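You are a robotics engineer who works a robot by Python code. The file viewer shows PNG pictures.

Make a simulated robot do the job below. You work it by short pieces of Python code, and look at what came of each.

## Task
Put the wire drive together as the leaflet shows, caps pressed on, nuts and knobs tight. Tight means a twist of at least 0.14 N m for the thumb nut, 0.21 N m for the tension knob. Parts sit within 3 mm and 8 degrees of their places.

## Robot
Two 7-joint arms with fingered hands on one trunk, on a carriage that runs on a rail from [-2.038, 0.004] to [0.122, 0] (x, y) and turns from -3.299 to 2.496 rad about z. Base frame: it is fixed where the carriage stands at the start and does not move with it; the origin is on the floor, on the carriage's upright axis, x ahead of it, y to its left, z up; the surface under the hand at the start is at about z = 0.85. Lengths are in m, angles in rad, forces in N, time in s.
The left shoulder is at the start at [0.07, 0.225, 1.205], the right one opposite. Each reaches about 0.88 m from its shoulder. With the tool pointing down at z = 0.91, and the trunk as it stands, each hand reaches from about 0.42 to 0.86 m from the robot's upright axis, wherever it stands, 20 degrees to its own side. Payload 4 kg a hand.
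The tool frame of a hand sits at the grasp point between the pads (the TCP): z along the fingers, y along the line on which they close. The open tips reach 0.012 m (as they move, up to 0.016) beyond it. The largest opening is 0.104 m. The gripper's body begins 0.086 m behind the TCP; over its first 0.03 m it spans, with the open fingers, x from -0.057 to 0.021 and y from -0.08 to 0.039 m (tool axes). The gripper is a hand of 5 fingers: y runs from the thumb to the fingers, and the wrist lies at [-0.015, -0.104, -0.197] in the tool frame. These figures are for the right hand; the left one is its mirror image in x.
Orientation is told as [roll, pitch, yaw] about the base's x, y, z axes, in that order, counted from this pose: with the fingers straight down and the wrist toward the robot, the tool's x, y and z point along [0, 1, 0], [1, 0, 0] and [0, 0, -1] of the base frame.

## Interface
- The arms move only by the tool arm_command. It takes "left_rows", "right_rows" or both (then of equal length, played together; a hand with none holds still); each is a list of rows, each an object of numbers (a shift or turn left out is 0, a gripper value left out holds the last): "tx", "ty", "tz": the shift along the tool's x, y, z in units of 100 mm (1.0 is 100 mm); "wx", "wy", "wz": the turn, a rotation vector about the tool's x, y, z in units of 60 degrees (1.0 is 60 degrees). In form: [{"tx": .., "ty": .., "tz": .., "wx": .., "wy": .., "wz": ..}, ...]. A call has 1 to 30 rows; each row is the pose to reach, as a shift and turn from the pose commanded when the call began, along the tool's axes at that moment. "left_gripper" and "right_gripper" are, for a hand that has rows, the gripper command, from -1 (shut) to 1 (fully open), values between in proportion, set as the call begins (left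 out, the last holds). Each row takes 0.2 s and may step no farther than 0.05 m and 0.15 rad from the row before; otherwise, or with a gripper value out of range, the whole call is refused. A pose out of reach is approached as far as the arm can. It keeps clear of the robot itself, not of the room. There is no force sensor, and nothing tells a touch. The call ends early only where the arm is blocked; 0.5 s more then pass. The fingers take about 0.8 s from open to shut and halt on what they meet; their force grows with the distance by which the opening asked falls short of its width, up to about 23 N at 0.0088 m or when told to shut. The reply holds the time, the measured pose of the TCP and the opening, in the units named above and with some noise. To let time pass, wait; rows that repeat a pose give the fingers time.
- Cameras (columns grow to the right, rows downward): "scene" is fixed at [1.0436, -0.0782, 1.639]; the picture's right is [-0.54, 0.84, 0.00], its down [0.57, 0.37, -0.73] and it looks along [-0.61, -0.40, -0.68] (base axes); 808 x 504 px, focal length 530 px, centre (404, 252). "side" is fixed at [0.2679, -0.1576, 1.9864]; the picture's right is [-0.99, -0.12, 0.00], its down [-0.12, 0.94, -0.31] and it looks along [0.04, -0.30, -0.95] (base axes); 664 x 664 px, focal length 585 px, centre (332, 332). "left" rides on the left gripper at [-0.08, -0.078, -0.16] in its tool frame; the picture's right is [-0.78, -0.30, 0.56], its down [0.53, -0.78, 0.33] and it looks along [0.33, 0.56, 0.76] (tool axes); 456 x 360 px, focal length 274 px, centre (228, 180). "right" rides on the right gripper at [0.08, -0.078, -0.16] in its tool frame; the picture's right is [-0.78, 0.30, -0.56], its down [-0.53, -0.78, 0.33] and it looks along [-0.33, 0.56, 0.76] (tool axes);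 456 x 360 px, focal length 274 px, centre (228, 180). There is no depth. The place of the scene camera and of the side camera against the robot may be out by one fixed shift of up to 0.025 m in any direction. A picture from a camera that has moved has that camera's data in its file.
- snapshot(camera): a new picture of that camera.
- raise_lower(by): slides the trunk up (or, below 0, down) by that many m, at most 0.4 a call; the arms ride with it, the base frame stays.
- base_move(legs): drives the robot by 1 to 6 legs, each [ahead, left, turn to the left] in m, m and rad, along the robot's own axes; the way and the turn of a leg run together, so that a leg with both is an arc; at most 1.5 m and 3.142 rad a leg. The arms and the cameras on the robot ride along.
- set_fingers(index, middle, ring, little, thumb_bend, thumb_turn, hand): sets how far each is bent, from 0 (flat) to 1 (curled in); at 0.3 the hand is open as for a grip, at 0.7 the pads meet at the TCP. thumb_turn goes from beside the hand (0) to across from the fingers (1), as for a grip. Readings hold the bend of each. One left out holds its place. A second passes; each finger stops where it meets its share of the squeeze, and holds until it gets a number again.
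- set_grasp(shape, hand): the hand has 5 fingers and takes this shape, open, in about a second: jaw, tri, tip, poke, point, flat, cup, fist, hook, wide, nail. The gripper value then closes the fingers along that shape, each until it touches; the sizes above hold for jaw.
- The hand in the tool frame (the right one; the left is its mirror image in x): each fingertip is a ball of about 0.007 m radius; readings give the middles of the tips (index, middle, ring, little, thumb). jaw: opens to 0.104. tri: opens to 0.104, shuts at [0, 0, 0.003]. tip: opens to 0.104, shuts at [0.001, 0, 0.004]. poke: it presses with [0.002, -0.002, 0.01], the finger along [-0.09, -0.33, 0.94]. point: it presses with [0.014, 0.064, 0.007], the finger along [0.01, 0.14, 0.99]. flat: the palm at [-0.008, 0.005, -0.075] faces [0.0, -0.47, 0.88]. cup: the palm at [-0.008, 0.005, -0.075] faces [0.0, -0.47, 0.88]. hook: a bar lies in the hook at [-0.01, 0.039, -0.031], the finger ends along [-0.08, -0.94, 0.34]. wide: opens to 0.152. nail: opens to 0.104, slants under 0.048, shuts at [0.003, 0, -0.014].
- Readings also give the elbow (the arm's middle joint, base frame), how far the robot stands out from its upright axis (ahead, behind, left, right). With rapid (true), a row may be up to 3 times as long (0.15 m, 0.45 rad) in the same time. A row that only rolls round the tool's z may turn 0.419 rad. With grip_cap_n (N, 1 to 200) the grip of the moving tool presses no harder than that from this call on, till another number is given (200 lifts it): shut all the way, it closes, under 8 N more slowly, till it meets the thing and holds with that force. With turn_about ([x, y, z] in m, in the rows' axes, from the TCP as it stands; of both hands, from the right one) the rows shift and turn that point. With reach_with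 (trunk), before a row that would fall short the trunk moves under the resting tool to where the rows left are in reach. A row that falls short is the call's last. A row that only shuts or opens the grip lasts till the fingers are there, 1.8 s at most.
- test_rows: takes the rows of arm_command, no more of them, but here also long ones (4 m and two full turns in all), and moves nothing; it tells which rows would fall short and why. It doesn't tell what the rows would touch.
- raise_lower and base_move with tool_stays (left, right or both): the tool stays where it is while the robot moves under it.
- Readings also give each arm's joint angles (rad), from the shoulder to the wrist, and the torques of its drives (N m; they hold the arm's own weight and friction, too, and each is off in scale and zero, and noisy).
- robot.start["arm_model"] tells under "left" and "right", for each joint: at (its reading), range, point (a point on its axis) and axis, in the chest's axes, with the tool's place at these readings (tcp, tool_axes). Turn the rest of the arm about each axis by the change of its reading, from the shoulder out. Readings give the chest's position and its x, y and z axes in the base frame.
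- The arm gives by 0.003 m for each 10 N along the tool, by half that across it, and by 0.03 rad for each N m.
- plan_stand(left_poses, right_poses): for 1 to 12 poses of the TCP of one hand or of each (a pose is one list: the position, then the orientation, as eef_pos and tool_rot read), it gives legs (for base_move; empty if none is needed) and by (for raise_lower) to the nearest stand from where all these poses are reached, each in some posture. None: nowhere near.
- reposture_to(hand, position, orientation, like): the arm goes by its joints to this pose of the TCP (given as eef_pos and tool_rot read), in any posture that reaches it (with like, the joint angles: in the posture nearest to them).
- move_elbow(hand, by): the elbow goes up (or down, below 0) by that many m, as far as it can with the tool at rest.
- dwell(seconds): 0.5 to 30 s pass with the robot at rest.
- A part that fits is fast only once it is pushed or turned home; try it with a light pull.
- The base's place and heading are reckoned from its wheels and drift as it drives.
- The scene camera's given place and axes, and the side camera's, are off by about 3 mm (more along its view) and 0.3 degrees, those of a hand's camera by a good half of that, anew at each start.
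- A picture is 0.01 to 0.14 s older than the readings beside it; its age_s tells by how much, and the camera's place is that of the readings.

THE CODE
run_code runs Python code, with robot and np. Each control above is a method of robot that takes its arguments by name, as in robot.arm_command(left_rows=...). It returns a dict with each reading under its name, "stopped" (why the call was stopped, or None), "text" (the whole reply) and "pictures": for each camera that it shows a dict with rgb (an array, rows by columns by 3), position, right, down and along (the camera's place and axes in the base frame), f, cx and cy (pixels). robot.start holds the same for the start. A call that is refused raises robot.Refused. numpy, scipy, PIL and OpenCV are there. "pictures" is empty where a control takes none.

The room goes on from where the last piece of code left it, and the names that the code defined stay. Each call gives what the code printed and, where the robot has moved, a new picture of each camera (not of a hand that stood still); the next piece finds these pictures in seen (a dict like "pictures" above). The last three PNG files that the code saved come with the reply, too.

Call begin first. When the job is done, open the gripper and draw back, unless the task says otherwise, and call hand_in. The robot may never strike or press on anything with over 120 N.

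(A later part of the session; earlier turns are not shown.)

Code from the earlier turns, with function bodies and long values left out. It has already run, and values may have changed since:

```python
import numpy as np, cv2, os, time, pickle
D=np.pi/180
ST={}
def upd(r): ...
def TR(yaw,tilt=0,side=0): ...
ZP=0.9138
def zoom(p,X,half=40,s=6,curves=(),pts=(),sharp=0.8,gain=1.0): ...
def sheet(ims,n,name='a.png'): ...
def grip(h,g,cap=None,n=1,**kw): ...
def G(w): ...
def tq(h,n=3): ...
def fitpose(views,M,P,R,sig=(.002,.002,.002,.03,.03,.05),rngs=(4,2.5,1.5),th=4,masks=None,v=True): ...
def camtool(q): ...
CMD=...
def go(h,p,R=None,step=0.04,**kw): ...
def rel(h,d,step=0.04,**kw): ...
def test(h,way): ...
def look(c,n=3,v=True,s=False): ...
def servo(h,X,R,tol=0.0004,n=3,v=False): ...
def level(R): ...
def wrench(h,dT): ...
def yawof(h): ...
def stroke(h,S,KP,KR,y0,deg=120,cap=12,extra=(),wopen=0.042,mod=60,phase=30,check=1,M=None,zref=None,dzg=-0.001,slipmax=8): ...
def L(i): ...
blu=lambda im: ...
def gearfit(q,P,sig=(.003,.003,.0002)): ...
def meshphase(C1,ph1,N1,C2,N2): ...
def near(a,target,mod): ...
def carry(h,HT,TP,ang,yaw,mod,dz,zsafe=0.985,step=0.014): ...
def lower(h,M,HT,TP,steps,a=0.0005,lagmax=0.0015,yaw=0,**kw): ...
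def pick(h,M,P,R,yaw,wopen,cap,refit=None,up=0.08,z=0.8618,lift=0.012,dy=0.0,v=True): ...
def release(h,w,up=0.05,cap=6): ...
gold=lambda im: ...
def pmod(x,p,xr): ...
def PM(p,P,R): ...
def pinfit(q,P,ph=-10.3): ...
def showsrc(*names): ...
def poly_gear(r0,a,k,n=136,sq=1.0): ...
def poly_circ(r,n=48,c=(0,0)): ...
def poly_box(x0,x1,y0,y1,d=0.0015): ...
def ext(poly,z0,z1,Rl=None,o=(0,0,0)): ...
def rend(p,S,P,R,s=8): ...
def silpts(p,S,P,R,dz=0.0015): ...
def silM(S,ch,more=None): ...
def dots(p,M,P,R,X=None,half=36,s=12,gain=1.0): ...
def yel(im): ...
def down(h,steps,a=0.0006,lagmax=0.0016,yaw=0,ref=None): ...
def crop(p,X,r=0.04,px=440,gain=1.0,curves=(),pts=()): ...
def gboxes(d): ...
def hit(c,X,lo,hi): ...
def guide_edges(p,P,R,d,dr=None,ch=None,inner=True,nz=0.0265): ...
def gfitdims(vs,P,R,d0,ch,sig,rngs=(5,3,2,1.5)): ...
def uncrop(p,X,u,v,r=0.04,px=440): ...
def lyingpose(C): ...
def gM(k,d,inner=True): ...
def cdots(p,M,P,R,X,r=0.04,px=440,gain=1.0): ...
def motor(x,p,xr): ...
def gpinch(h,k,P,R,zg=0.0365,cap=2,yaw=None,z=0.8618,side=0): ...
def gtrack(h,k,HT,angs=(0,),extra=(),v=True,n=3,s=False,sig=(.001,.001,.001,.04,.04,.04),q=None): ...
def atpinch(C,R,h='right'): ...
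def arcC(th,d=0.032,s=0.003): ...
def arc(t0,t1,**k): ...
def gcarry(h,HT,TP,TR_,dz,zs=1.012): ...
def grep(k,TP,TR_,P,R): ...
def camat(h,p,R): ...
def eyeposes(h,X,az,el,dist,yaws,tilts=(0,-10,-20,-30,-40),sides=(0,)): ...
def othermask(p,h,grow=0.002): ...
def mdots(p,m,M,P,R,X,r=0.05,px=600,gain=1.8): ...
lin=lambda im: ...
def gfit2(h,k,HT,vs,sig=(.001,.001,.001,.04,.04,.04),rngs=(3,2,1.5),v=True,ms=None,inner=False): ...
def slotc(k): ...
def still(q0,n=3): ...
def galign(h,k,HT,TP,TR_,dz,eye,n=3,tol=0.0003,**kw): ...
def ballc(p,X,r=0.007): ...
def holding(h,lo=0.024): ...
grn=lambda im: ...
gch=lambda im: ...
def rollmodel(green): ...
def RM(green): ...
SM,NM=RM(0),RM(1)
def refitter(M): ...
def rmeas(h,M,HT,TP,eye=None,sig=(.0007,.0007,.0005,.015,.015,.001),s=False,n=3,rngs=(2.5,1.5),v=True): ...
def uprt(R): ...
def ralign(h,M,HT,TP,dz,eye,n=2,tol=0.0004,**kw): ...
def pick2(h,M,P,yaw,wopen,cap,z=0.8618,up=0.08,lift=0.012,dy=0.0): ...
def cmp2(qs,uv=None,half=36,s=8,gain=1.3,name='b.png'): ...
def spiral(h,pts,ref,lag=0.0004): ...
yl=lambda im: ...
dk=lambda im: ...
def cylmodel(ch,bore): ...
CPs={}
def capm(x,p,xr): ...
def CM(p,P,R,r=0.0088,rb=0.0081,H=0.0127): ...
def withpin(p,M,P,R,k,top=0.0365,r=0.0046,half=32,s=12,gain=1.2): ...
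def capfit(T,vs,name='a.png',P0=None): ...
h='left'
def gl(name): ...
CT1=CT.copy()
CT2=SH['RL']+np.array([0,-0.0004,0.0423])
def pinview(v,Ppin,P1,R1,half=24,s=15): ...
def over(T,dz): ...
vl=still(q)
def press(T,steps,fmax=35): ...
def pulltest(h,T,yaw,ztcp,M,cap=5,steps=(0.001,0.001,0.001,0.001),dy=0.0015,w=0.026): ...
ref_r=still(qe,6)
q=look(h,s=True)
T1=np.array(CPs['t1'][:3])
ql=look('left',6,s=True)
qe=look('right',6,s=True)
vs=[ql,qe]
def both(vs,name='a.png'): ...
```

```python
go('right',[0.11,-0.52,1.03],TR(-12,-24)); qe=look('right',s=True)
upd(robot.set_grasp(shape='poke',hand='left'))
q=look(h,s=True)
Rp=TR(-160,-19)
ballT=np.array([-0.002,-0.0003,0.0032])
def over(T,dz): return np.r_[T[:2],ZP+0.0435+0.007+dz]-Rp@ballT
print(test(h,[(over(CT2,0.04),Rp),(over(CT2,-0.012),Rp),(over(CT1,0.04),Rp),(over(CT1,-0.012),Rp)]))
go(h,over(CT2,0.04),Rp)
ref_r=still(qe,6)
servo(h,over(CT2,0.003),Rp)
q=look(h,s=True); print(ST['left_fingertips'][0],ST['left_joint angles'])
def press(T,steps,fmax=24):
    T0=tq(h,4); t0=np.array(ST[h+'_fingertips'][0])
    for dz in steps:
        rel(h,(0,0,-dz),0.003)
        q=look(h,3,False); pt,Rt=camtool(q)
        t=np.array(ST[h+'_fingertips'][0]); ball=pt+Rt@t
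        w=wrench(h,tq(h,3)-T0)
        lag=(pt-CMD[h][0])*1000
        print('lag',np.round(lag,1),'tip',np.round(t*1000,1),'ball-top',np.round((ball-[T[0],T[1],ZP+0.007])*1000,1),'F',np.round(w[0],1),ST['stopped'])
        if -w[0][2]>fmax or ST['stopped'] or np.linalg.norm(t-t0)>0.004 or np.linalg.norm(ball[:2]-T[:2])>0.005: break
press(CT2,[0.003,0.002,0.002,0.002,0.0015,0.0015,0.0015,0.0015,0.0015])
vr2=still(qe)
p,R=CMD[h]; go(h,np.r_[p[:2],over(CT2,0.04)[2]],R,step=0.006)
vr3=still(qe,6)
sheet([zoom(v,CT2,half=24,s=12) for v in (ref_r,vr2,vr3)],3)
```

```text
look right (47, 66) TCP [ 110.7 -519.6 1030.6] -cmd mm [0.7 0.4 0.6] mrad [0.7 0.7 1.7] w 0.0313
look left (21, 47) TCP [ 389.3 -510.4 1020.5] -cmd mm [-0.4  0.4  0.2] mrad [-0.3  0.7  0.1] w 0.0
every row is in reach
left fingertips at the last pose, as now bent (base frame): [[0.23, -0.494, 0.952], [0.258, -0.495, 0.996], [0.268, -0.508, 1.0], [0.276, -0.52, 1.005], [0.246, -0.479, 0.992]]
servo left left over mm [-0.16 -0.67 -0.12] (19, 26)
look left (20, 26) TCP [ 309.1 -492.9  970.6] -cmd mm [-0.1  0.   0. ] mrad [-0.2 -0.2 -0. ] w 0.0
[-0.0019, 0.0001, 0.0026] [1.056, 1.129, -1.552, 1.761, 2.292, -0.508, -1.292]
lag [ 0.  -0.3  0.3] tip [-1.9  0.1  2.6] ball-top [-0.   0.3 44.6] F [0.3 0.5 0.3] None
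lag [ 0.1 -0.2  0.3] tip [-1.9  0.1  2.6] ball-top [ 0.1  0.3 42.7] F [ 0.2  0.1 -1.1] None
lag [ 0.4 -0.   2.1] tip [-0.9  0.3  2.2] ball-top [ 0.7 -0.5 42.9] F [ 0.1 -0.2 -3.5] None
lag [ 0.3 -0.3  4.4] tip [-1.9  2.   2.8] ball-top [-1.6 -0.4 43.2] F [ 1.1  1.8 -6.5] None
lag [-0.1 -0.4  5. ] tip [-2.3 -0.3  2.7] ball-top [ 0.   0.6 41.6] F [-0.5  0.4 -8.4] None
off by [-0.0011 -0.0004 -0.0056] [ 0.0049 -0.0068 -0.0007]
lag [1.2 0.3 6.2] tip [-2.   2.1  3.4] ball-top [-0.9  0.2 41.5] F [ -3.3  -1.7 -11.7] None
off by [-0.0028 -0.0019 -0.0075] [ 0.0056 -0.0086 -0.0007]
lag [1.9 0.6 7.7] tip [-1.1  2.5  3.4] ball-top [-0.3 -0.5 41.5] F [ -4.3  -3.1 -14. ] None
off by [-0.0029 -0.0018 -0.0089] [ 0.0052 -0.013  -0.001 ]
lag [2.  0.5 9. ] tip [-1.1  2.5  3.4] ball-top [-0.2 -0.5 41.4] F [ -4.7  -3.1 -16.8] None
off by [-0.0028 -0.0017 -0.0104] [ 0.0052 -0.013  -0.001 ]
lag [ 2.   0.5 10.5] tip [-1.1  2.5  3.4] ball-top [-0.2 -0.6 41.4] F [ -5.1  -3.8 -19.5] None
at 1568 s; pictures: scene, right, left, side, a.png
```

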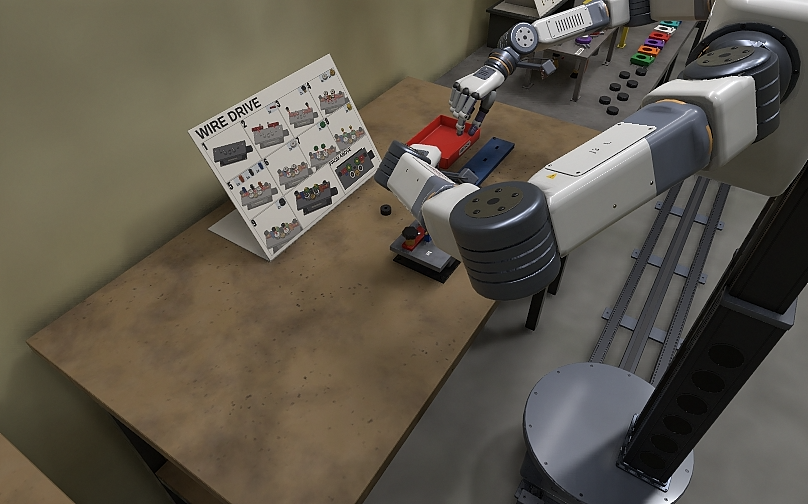

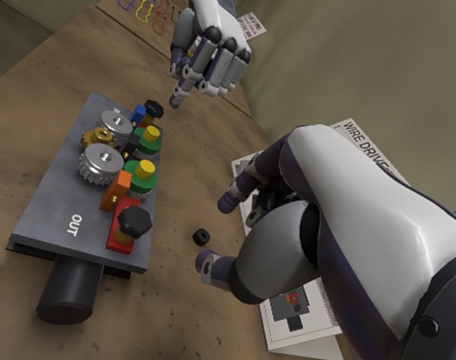

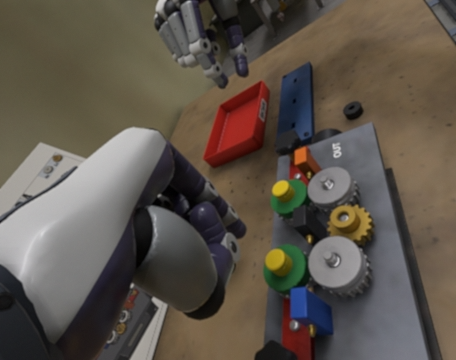

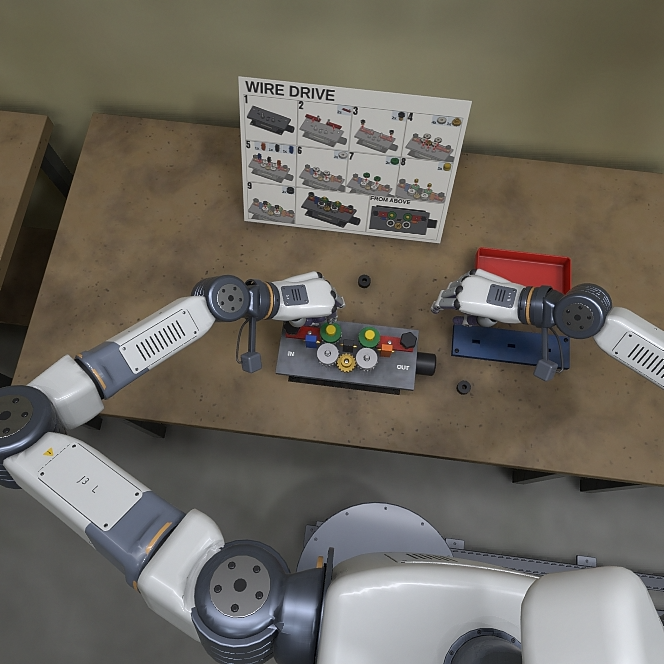

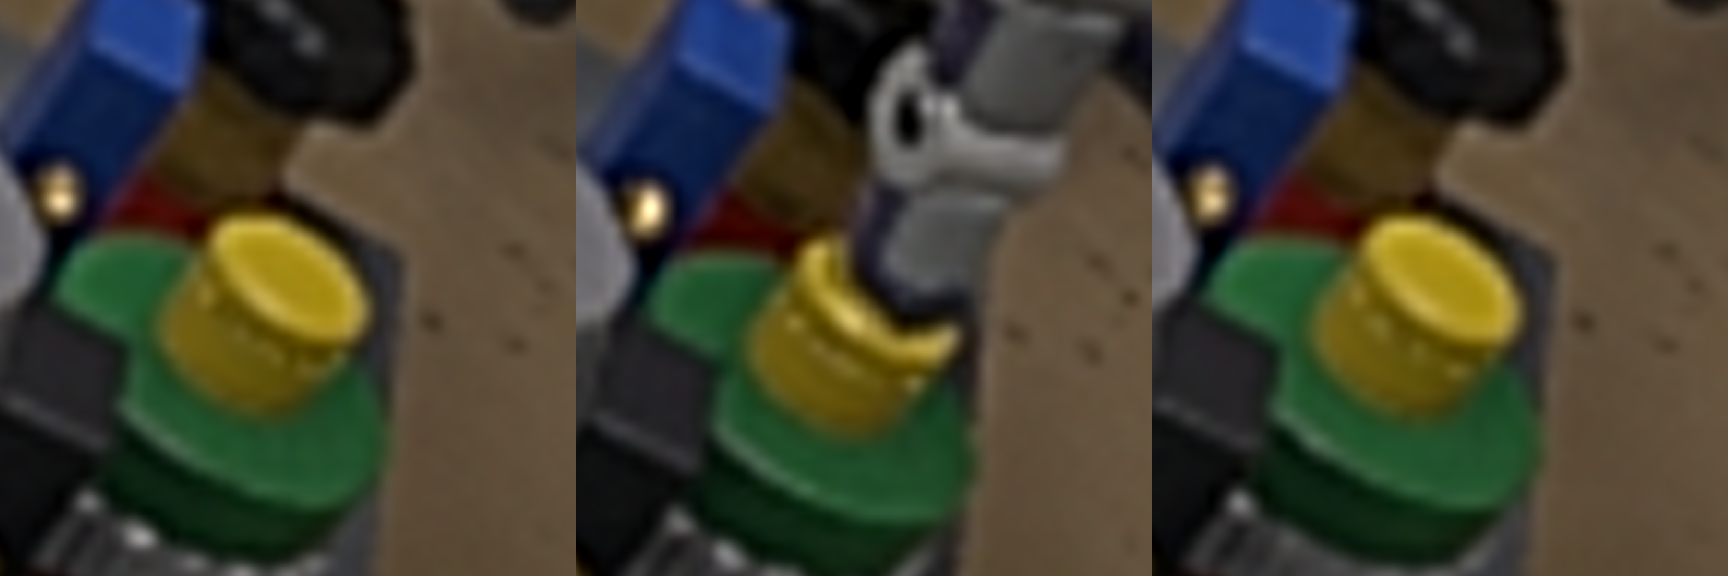

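```python
go('right',[0.08,-0.52,1.03],TR(-12,-24)); qe=look('right',s=True)
q=look(h,s=True)
go(h,over(CT1,0.04),Rp)
ref_r=still(qe,6)
servo(h,over(CT1,0.003),Rp)
q=look(h,s=True); print(ST['left_fingertips'][0],ST['left_joint angles'])
press(CT1,[0.003,0.002,0.002,0.002,0.0015,0.0015,0.0015,0.0015,0.0015])
vr2=still(qe)
p,R=CMD[h]; go(h,np.r_[p[:2],over(CT1,0.04)[2]],R,step=0.006)
vr3=still(qe,6)
sheet([zoom(v,CT1,half=24,s=12) for v in (ref_r,vr2,vr3)],3)
q=look(h,s=True); both([q,vr3],'b.png')
```

```text
look right (51, 63) TCP [  79.5 -521.1 1030. ] -cmd mm [-0.5 -1.1  0. ] mrad [-1.2 -1.   0.4] w 0.0313
look left (26, 36) TCP [ 309.4 -493.  1008.7] -cmd mm [ 0.3 -0.1  1.3] mrad [-1.4  2.7  0.4] w 0.0
servo left left over mm [ 0.96 -0.11 -0.44] (17, 27)
look left (17, 27) TCP [ 236.  -492.8  970.8] -cmd mm [ 0. -0. -0.] mrad [-0.1  0.2 -0. ] w 0.0
[-0.0021, 0.001, 0.003] [1.148, 0.995, -1.674, 1.822, 2.053, -0.351, -0.986]
lag [0.2 0.  0.1] tip [-2.1  1.   3. ] ball-top [-1.9 -0.2 44.6] F [-0.   0.2  0.2] None
lag [1.1 0.7 0.1] tip [-2.1  1.   3. ] ball-top [-1.   0.5 42.7] F [ 0.1  0.3 -0.3] None
lag [0.1 0.1 1.9] tip [-1.7 -0.2  2.9] ball-top [-0.8 -0.1 42.1] F [-0.8  1.3 -5.1] None
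off by [-0.0005 -0.0031 -0.0042] [ 0.0062 -0.0075 -0.0022]
lag [0.9 0.9 3.9] tip [-2.2  1.   3.3] ball-top [-1.3  0.7 42.2] F [ 1.8  1.4 -9. ] None
off by [ 0.0022 -0.0016 -0.0044] [ 0.0048 -0.0091  0.0015]
lag [-2.5  1.   5.8] tip [-3.5 -6.6 -0.4] ball-top [ 2.7  4.9 43.5] F [  3.1   0.3 -10.4] None
look left (22, 30) TCP [ 236.7 -491.7 1007. ] -cmd mm [ 0.7  1.1 -0.4] mrad [-3.4  1.4  0.9] w 0.0
RL cap [-0.49 -0.16 43.61] tilt [-0.3  0. ] roll [-0.03 -0.74 29.22] [-0.7  0. ] diff 14.39
RR cap [-0.3  -0.09 43.5 ] tilt [-1.6  0.4] roll [-0.08  0.34 29.66] [0.  0.1] diff 13.85
at 1587 s; pictures: scene, right, left, side, a.png, b.png
```

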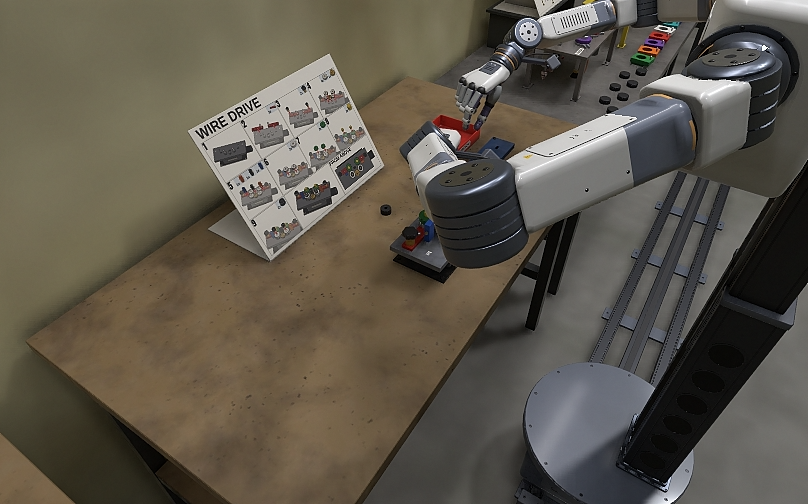

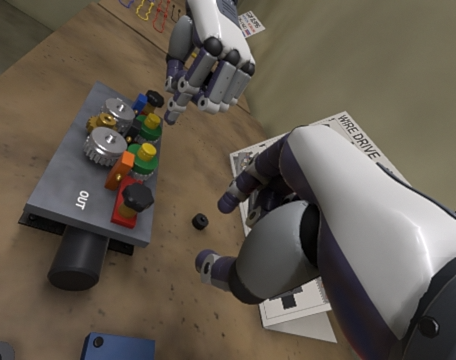

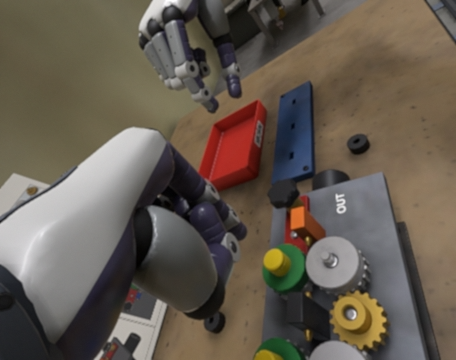

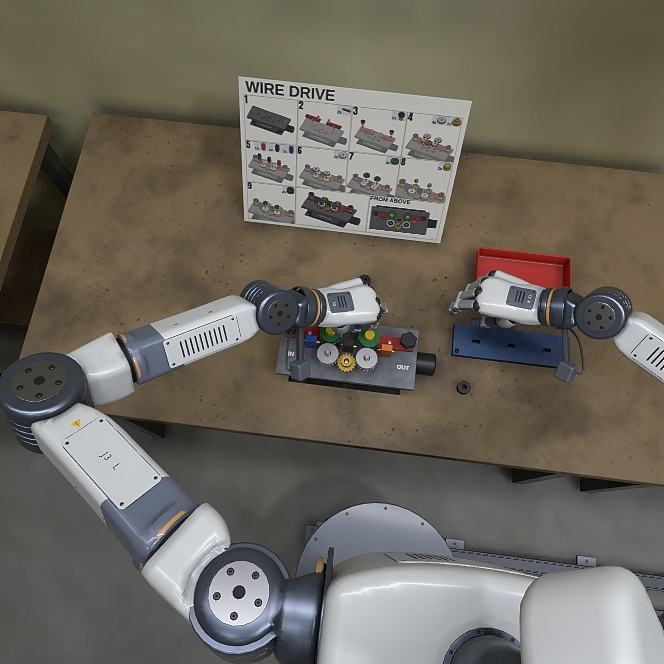

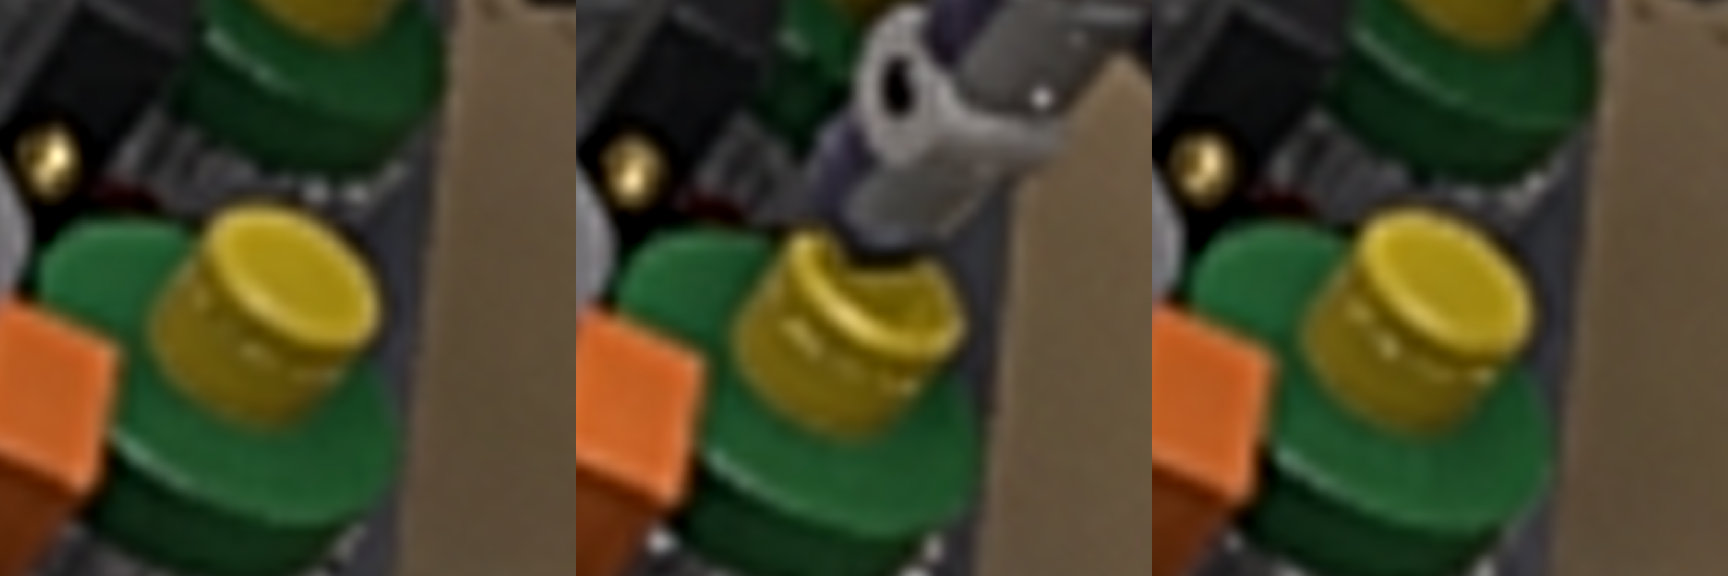

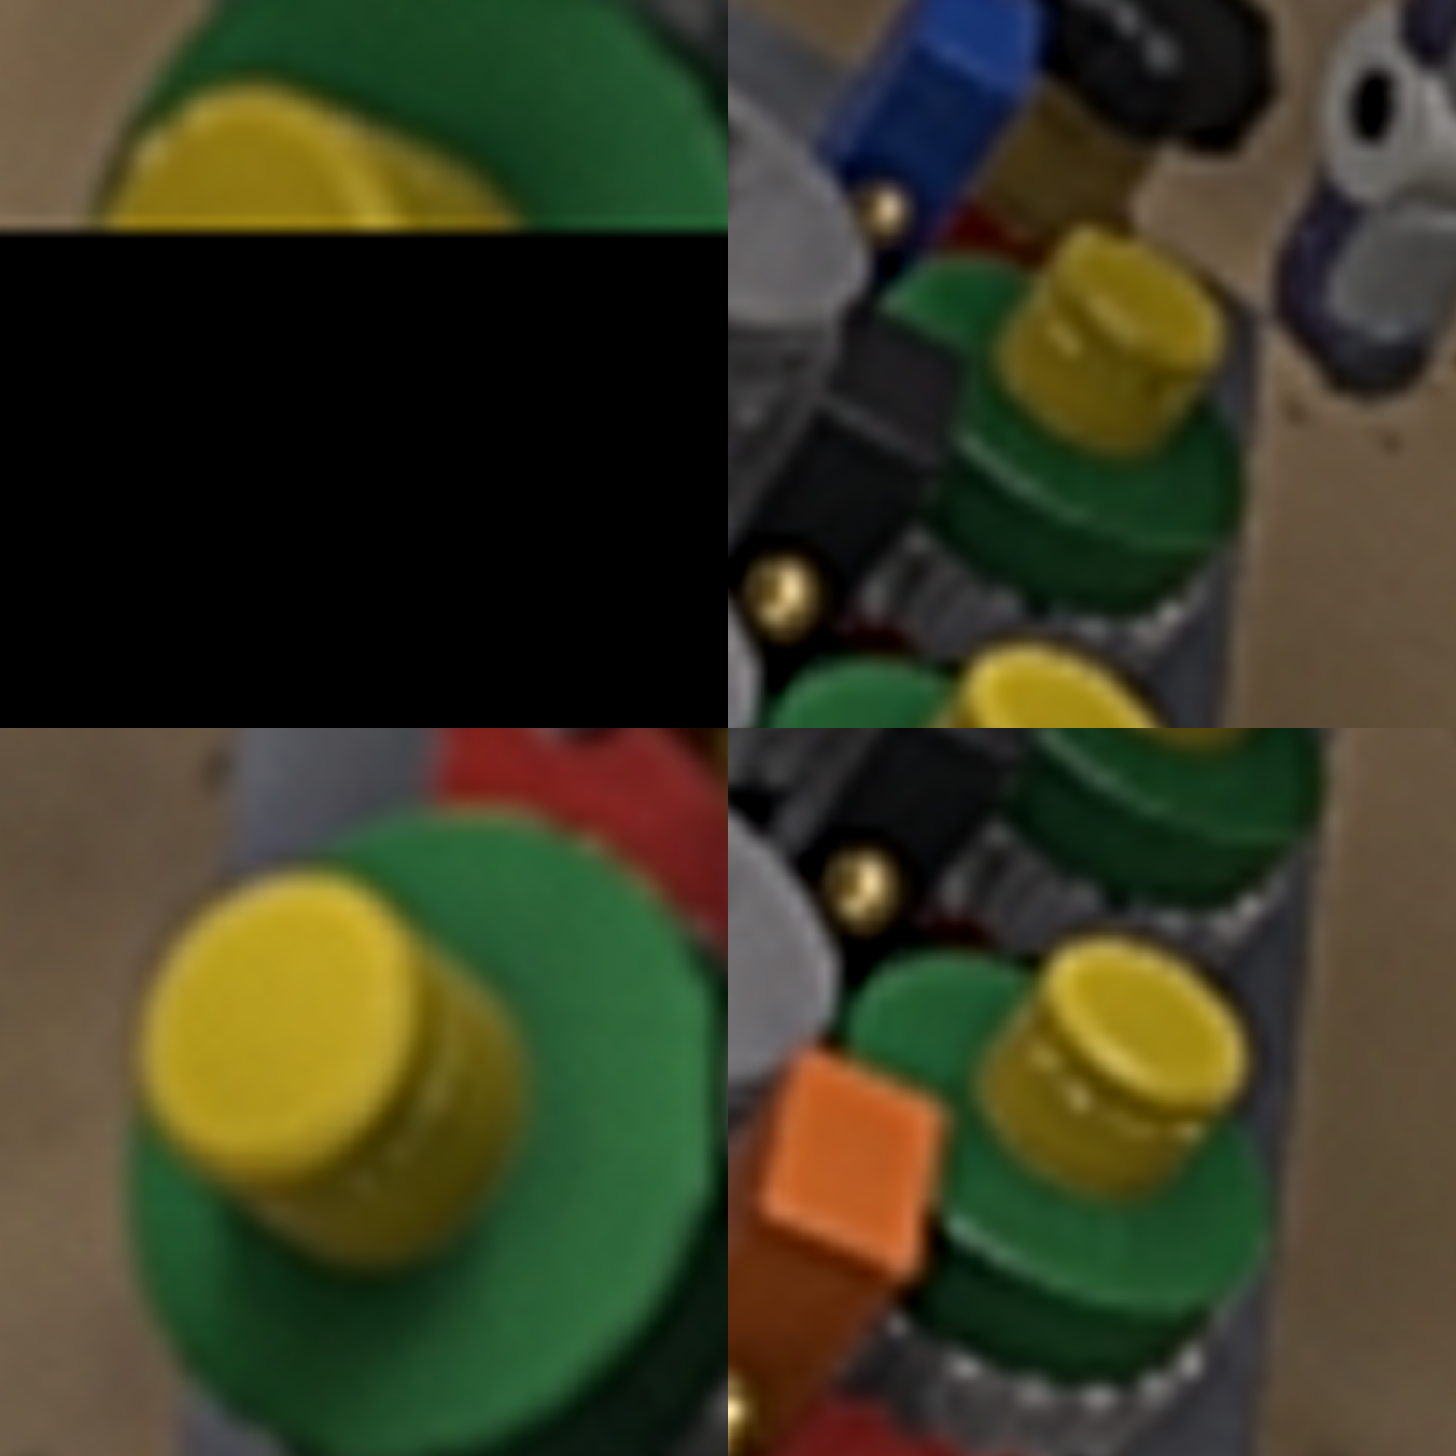

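```python
Rp=TR(-160,-24)
go(h,over(CT1,0.03),Rp)
q=look(h,s=True); print(ST['left_fingertips'][0])
ballT=np.array(ST['left_fingertips'][0])
ref_r=still(qe,6)
servo(h,over(CT1-[0.0005,0,0],0.003),Rp)
q=look(h,s=True); print(ST['left_fingertips'][0],ST['left_joint angles'])
press(CT1,[0.003,0.002,0.002,0.002,0.0015,0.0015,0.0015,0.0015,0.0015])
vr2=still(qe)
p,R=CMD[h]; go(h,np.r_[p[:2],over(CT1,0.05)[2]],R,step=0.006)
vr3=still(qe,6)
sheet([zoom(v,CT1,half=24,s=12) for v in (ref_r,vr2,vr3)],3)
```

```text
look left (22, 28) TCP [ 236.7 -492.1  996.8] -cmd mm [-0.5  0.7 -0.6] mrad [-1.3  0.9  0.8] w 0.0
[-0.0024, -0.0018, 0.0026]
servo left left over mm [-0.86 -0.17  0.51] (19, 24)
look left (19, 24) TCP [ 236.2 -493.6  969.9] -cmd mm [ 0.  0. -0.] mrad [-0.2  0.2 -0. ] w 0.0
[-0.0024, -0.0018, 0.0026] [0.993, 1.014, -1.515, 1.803, 2.213, -0.365, -1.208]
lag [-1.  -0.4  0.3] tip [-2.4 -1.8  2.6] ball-top [-0.7 -0.2 43.2] F [-0.5 -0.3 -0.1] None
lag [-1.  -0.3  0.5] tip [-2.4 -1.8  2.6] ball-top [-0.6 -0.1 41.4] F [-0.4 -0.2 -1.1] None
lag [-1.2 -0.2  1.4] tip [-0.9  2.9  4. ] ball-top [-4.9 -3.1 41. ] F [ 0.9  0.9 -2.9] None
at 1601 s; pictures: scene, left, side, a.png
```

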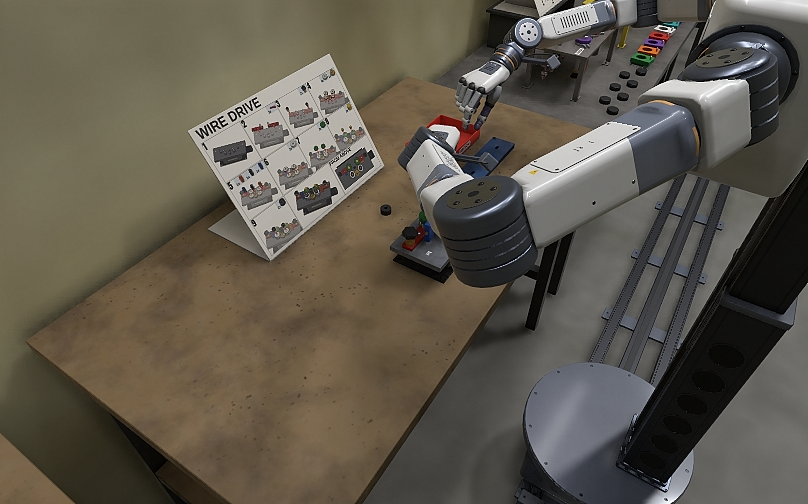

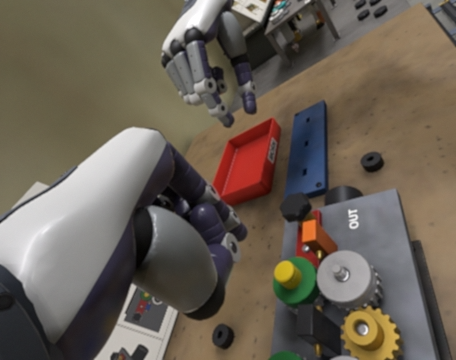

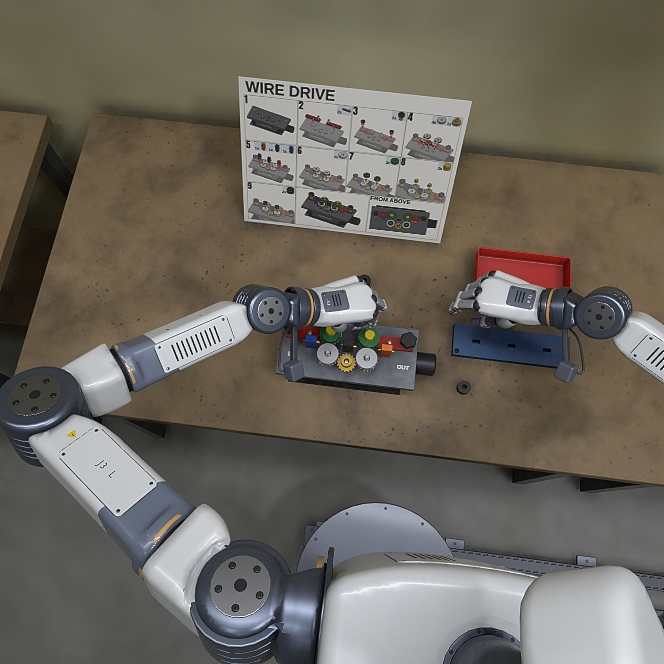

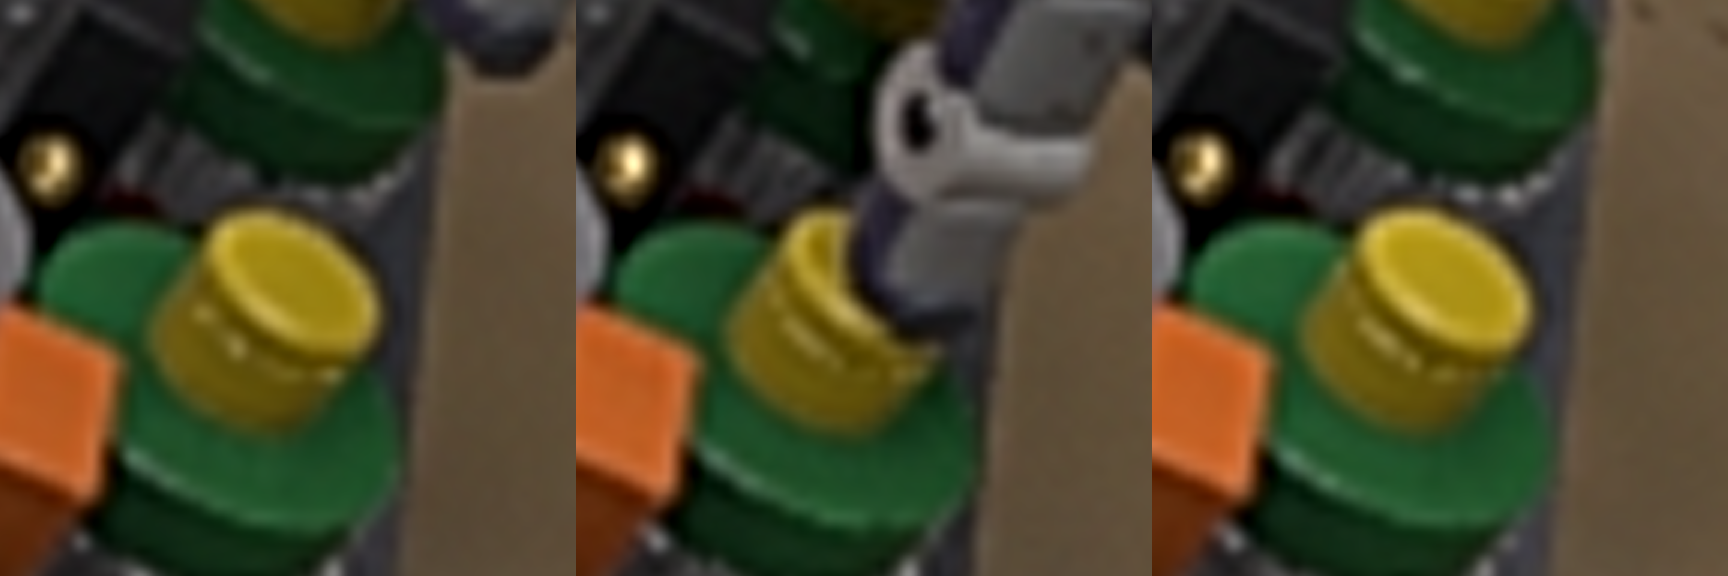

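```python
Rp=TR(-160,-21)
ballT=np.array([-0.0012,0.002,0.0035])
go(h,over(CT1,0.02),Rp)
servo(h,over(CT1-[0.0005,0,0],0.002),Rp)
q=look(h,s=True); print(ST['left_fingertips'][0])
def press(T,steps,fmax=24):
    T0=tq(h,4)
    for dz in steps:
        rel(h,(0,0,-dz),0.003)
        q=look(h,3,False); pt,Rt=camtool(q)
        t=np.array(ST[h+'_fingertips'][0]); ball=pt+Rt@t
        w=wrench(h,tq(h,3)-T0)
        lag=(pt-CMD[h][0])*1000
        print('lag',np.round(lag,1),'tip',np.round(t*1000,1),'ball-top',np.round((ball-[T[0],T[1],ZP+0.007])*1000,1),'F',np.round(w[0],1),ST['stopped'])
        if -w[0][2]>fmax or ST['stopped'] or np.linalg.norm(ball[:2]-T[:2])>0.0058: break
press(CT1,[0.003,0.002,0.002,0.002,0.0015,0.0015,0.0015,0.0015,0.0015],fmax=18)
vr2=still(qe)
p,R=CMD[h]; go(h,np.r_[p[:2],over(CT1,0.05)[2]],R,step=0.006)
vr3=still(qe,6)
sheet([zoom(v,CT1,half=24,s=12) for v in (ref_r,vr2,vr3)],3)
```

```text
servo left left over mm [-0.17  0.07  0.51] (17, 25)
look left (17, 25) TCP [ 238.6 -491.5  968.4] -cmd mm [-0. -0.  0.] mrad [ 0.2 -0.1 -0.1] w 0.0
[-0.003, -0.0021, 0.0025]
lag [-0.   0.4  0. ] tip [-3.  -2.1  2.5] ball-top [ 3.   3.4 41.5] F [-0.1 -0.1 -0.4] None
lag [-1.3 -0.2  1.3] tip [-2.3  3.3  4.1] ball-top [-3.3  0.2 41.2] F [ 1.5  1.1 -3.8] None
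lag [-2.5 -0.2  3.5] tip [-1.8 -1.3  2.7] ball-top [ 0.2  1.3 41.1] F [ 1.7  0.7 -7.2] None
off by [ 0.0024 -0.0009 -0.0066] [ 0.0029 -0.0049  0.001 ]
lag [-1.5  0.3  5.9] tip [-2.4  1.4  3. ] ball-top [-1.5  1.5 42.1] F [  0.7  -1.3 -11.1] None
off by [ 0.0023 -0.0011 -0.0081] [ 0.0069 -0.0077 -0.0021]
lag [-1.4  0.4  7.3] tip [-2.   1.4  2.1] ball-top [-1.   1.4 42.9] F [ -0.1  -0.2 -13.5] None
off by [ 0.0023 -0.001  -0.0093] [ 0.0054 -0.0061 -0.0007]
lag [-1.5  0.4  8.6] tip [-2.   1.   2.9] ball-top [-1.1  1.4 41.8] F [ -0.7  -0.9 -14.8] None
off by [ 0.0015 -0.0004 -0.0098] [ 0.008  -0.0105 -0.0011]
lag [-1.3  0.5 10.3] tip [-2.   1.   2.9] ball-top [-0.9  1.5 42. ] F [  0.2  -1.5 -17.8] None
off by [ 0.0017 -0.0002 -0.011 ] [ 0.0086 -0.0124 -0.0011]
lag [-1.4  0.3 11.5] tip [-2.   1.   2.9] ball-top [-0.9  1.3 41.7] F [  0.9  -1.5 -19.7] None
at 1625 s; pictures: scene, left, side, a.png
```

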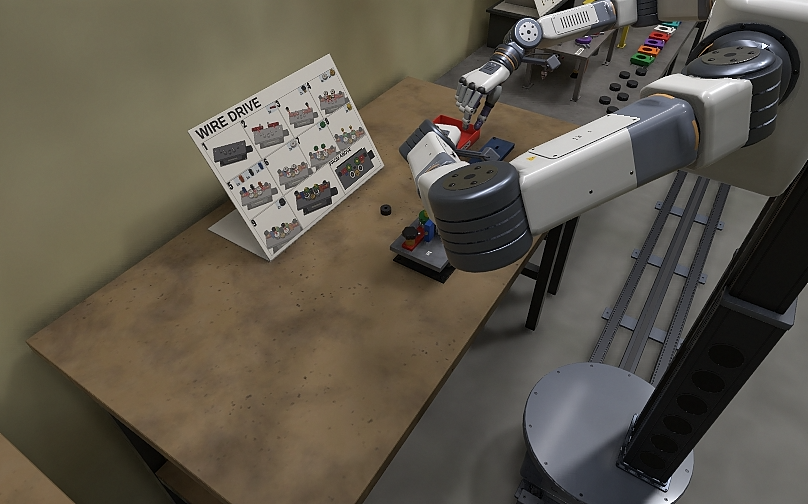

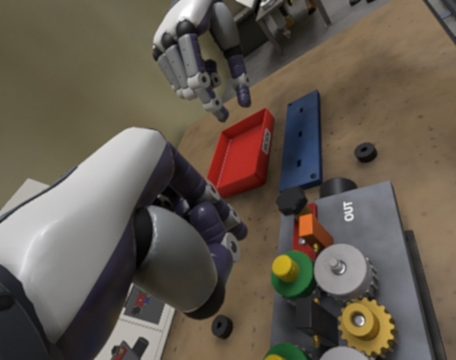

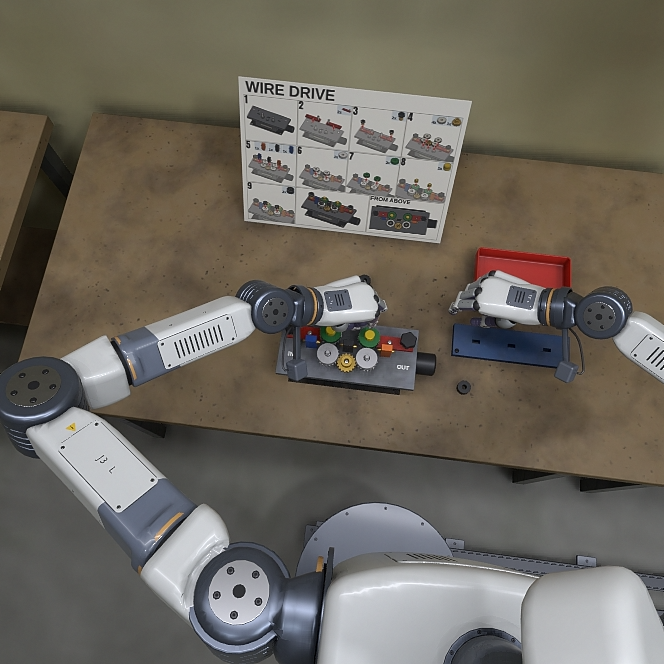

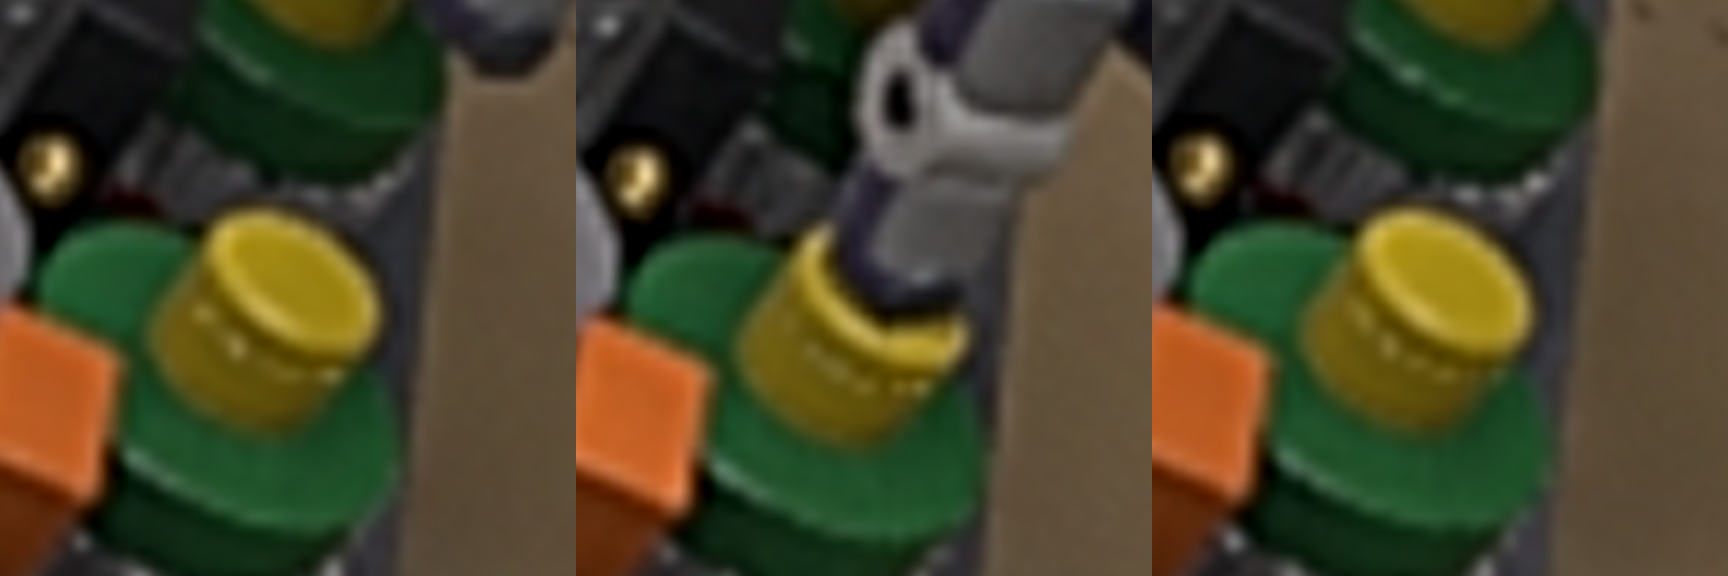

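```python
go(h,[0.26,-0.53,1.03],TR(-140,-5))
upd(robot.set_grasp(shape='tri',hand='left'))
grip(h,G(0.036),n=3)
q=look(h,s=True)
go(h,[T1[0],T1[1]+0.02,1.0],TR(-110,0))
qa=look(h,6,s=True)
go(h,[T1[0],T1[1],0.905],TR(-120,0))
qb=look(h,6,s=True)
print(ST['left_joint angles'])
sheet([zoom(qb,T1-[0,0,0.006],half=26,s=16,gain=2.5),zoom(still(qe,6),T1-[0,0,0.006],half=20,s=20.8,gain=2.5)],2)
from PIL import Image
Image.fromarray(np.clip(qa['rgb'],0,255).astype(np.uint8)).resize((1596,1260),Image.LANCZOS).save('b.png')
```

```text
look left (26, 48) TCP [ 258.7 -529.7 1030.1] -cmd mm [-1.3  0.3  0.1] mrad [ 0.6 -4.9 -2.7] w 0.0363
look left (26, 1) TCP [ 256.6 -615.3  999.7] -cmd mm [ 1.   1.2 -0.3] mrad [3.8 3.2 5. ] w 0.0364
look left (25, 0) TCP [ 256.  -638.3  906.8] -cmd mm [ 0.3 -1.8  1.8] mrad [-5.3  1.3 -2.8] w 0.0364
[1.393, 0.579, -2.009, 1.377, 1.038, -0.436, 0.698]
at 1632 s; pictures: scene, left, side, a.png, b.png
```

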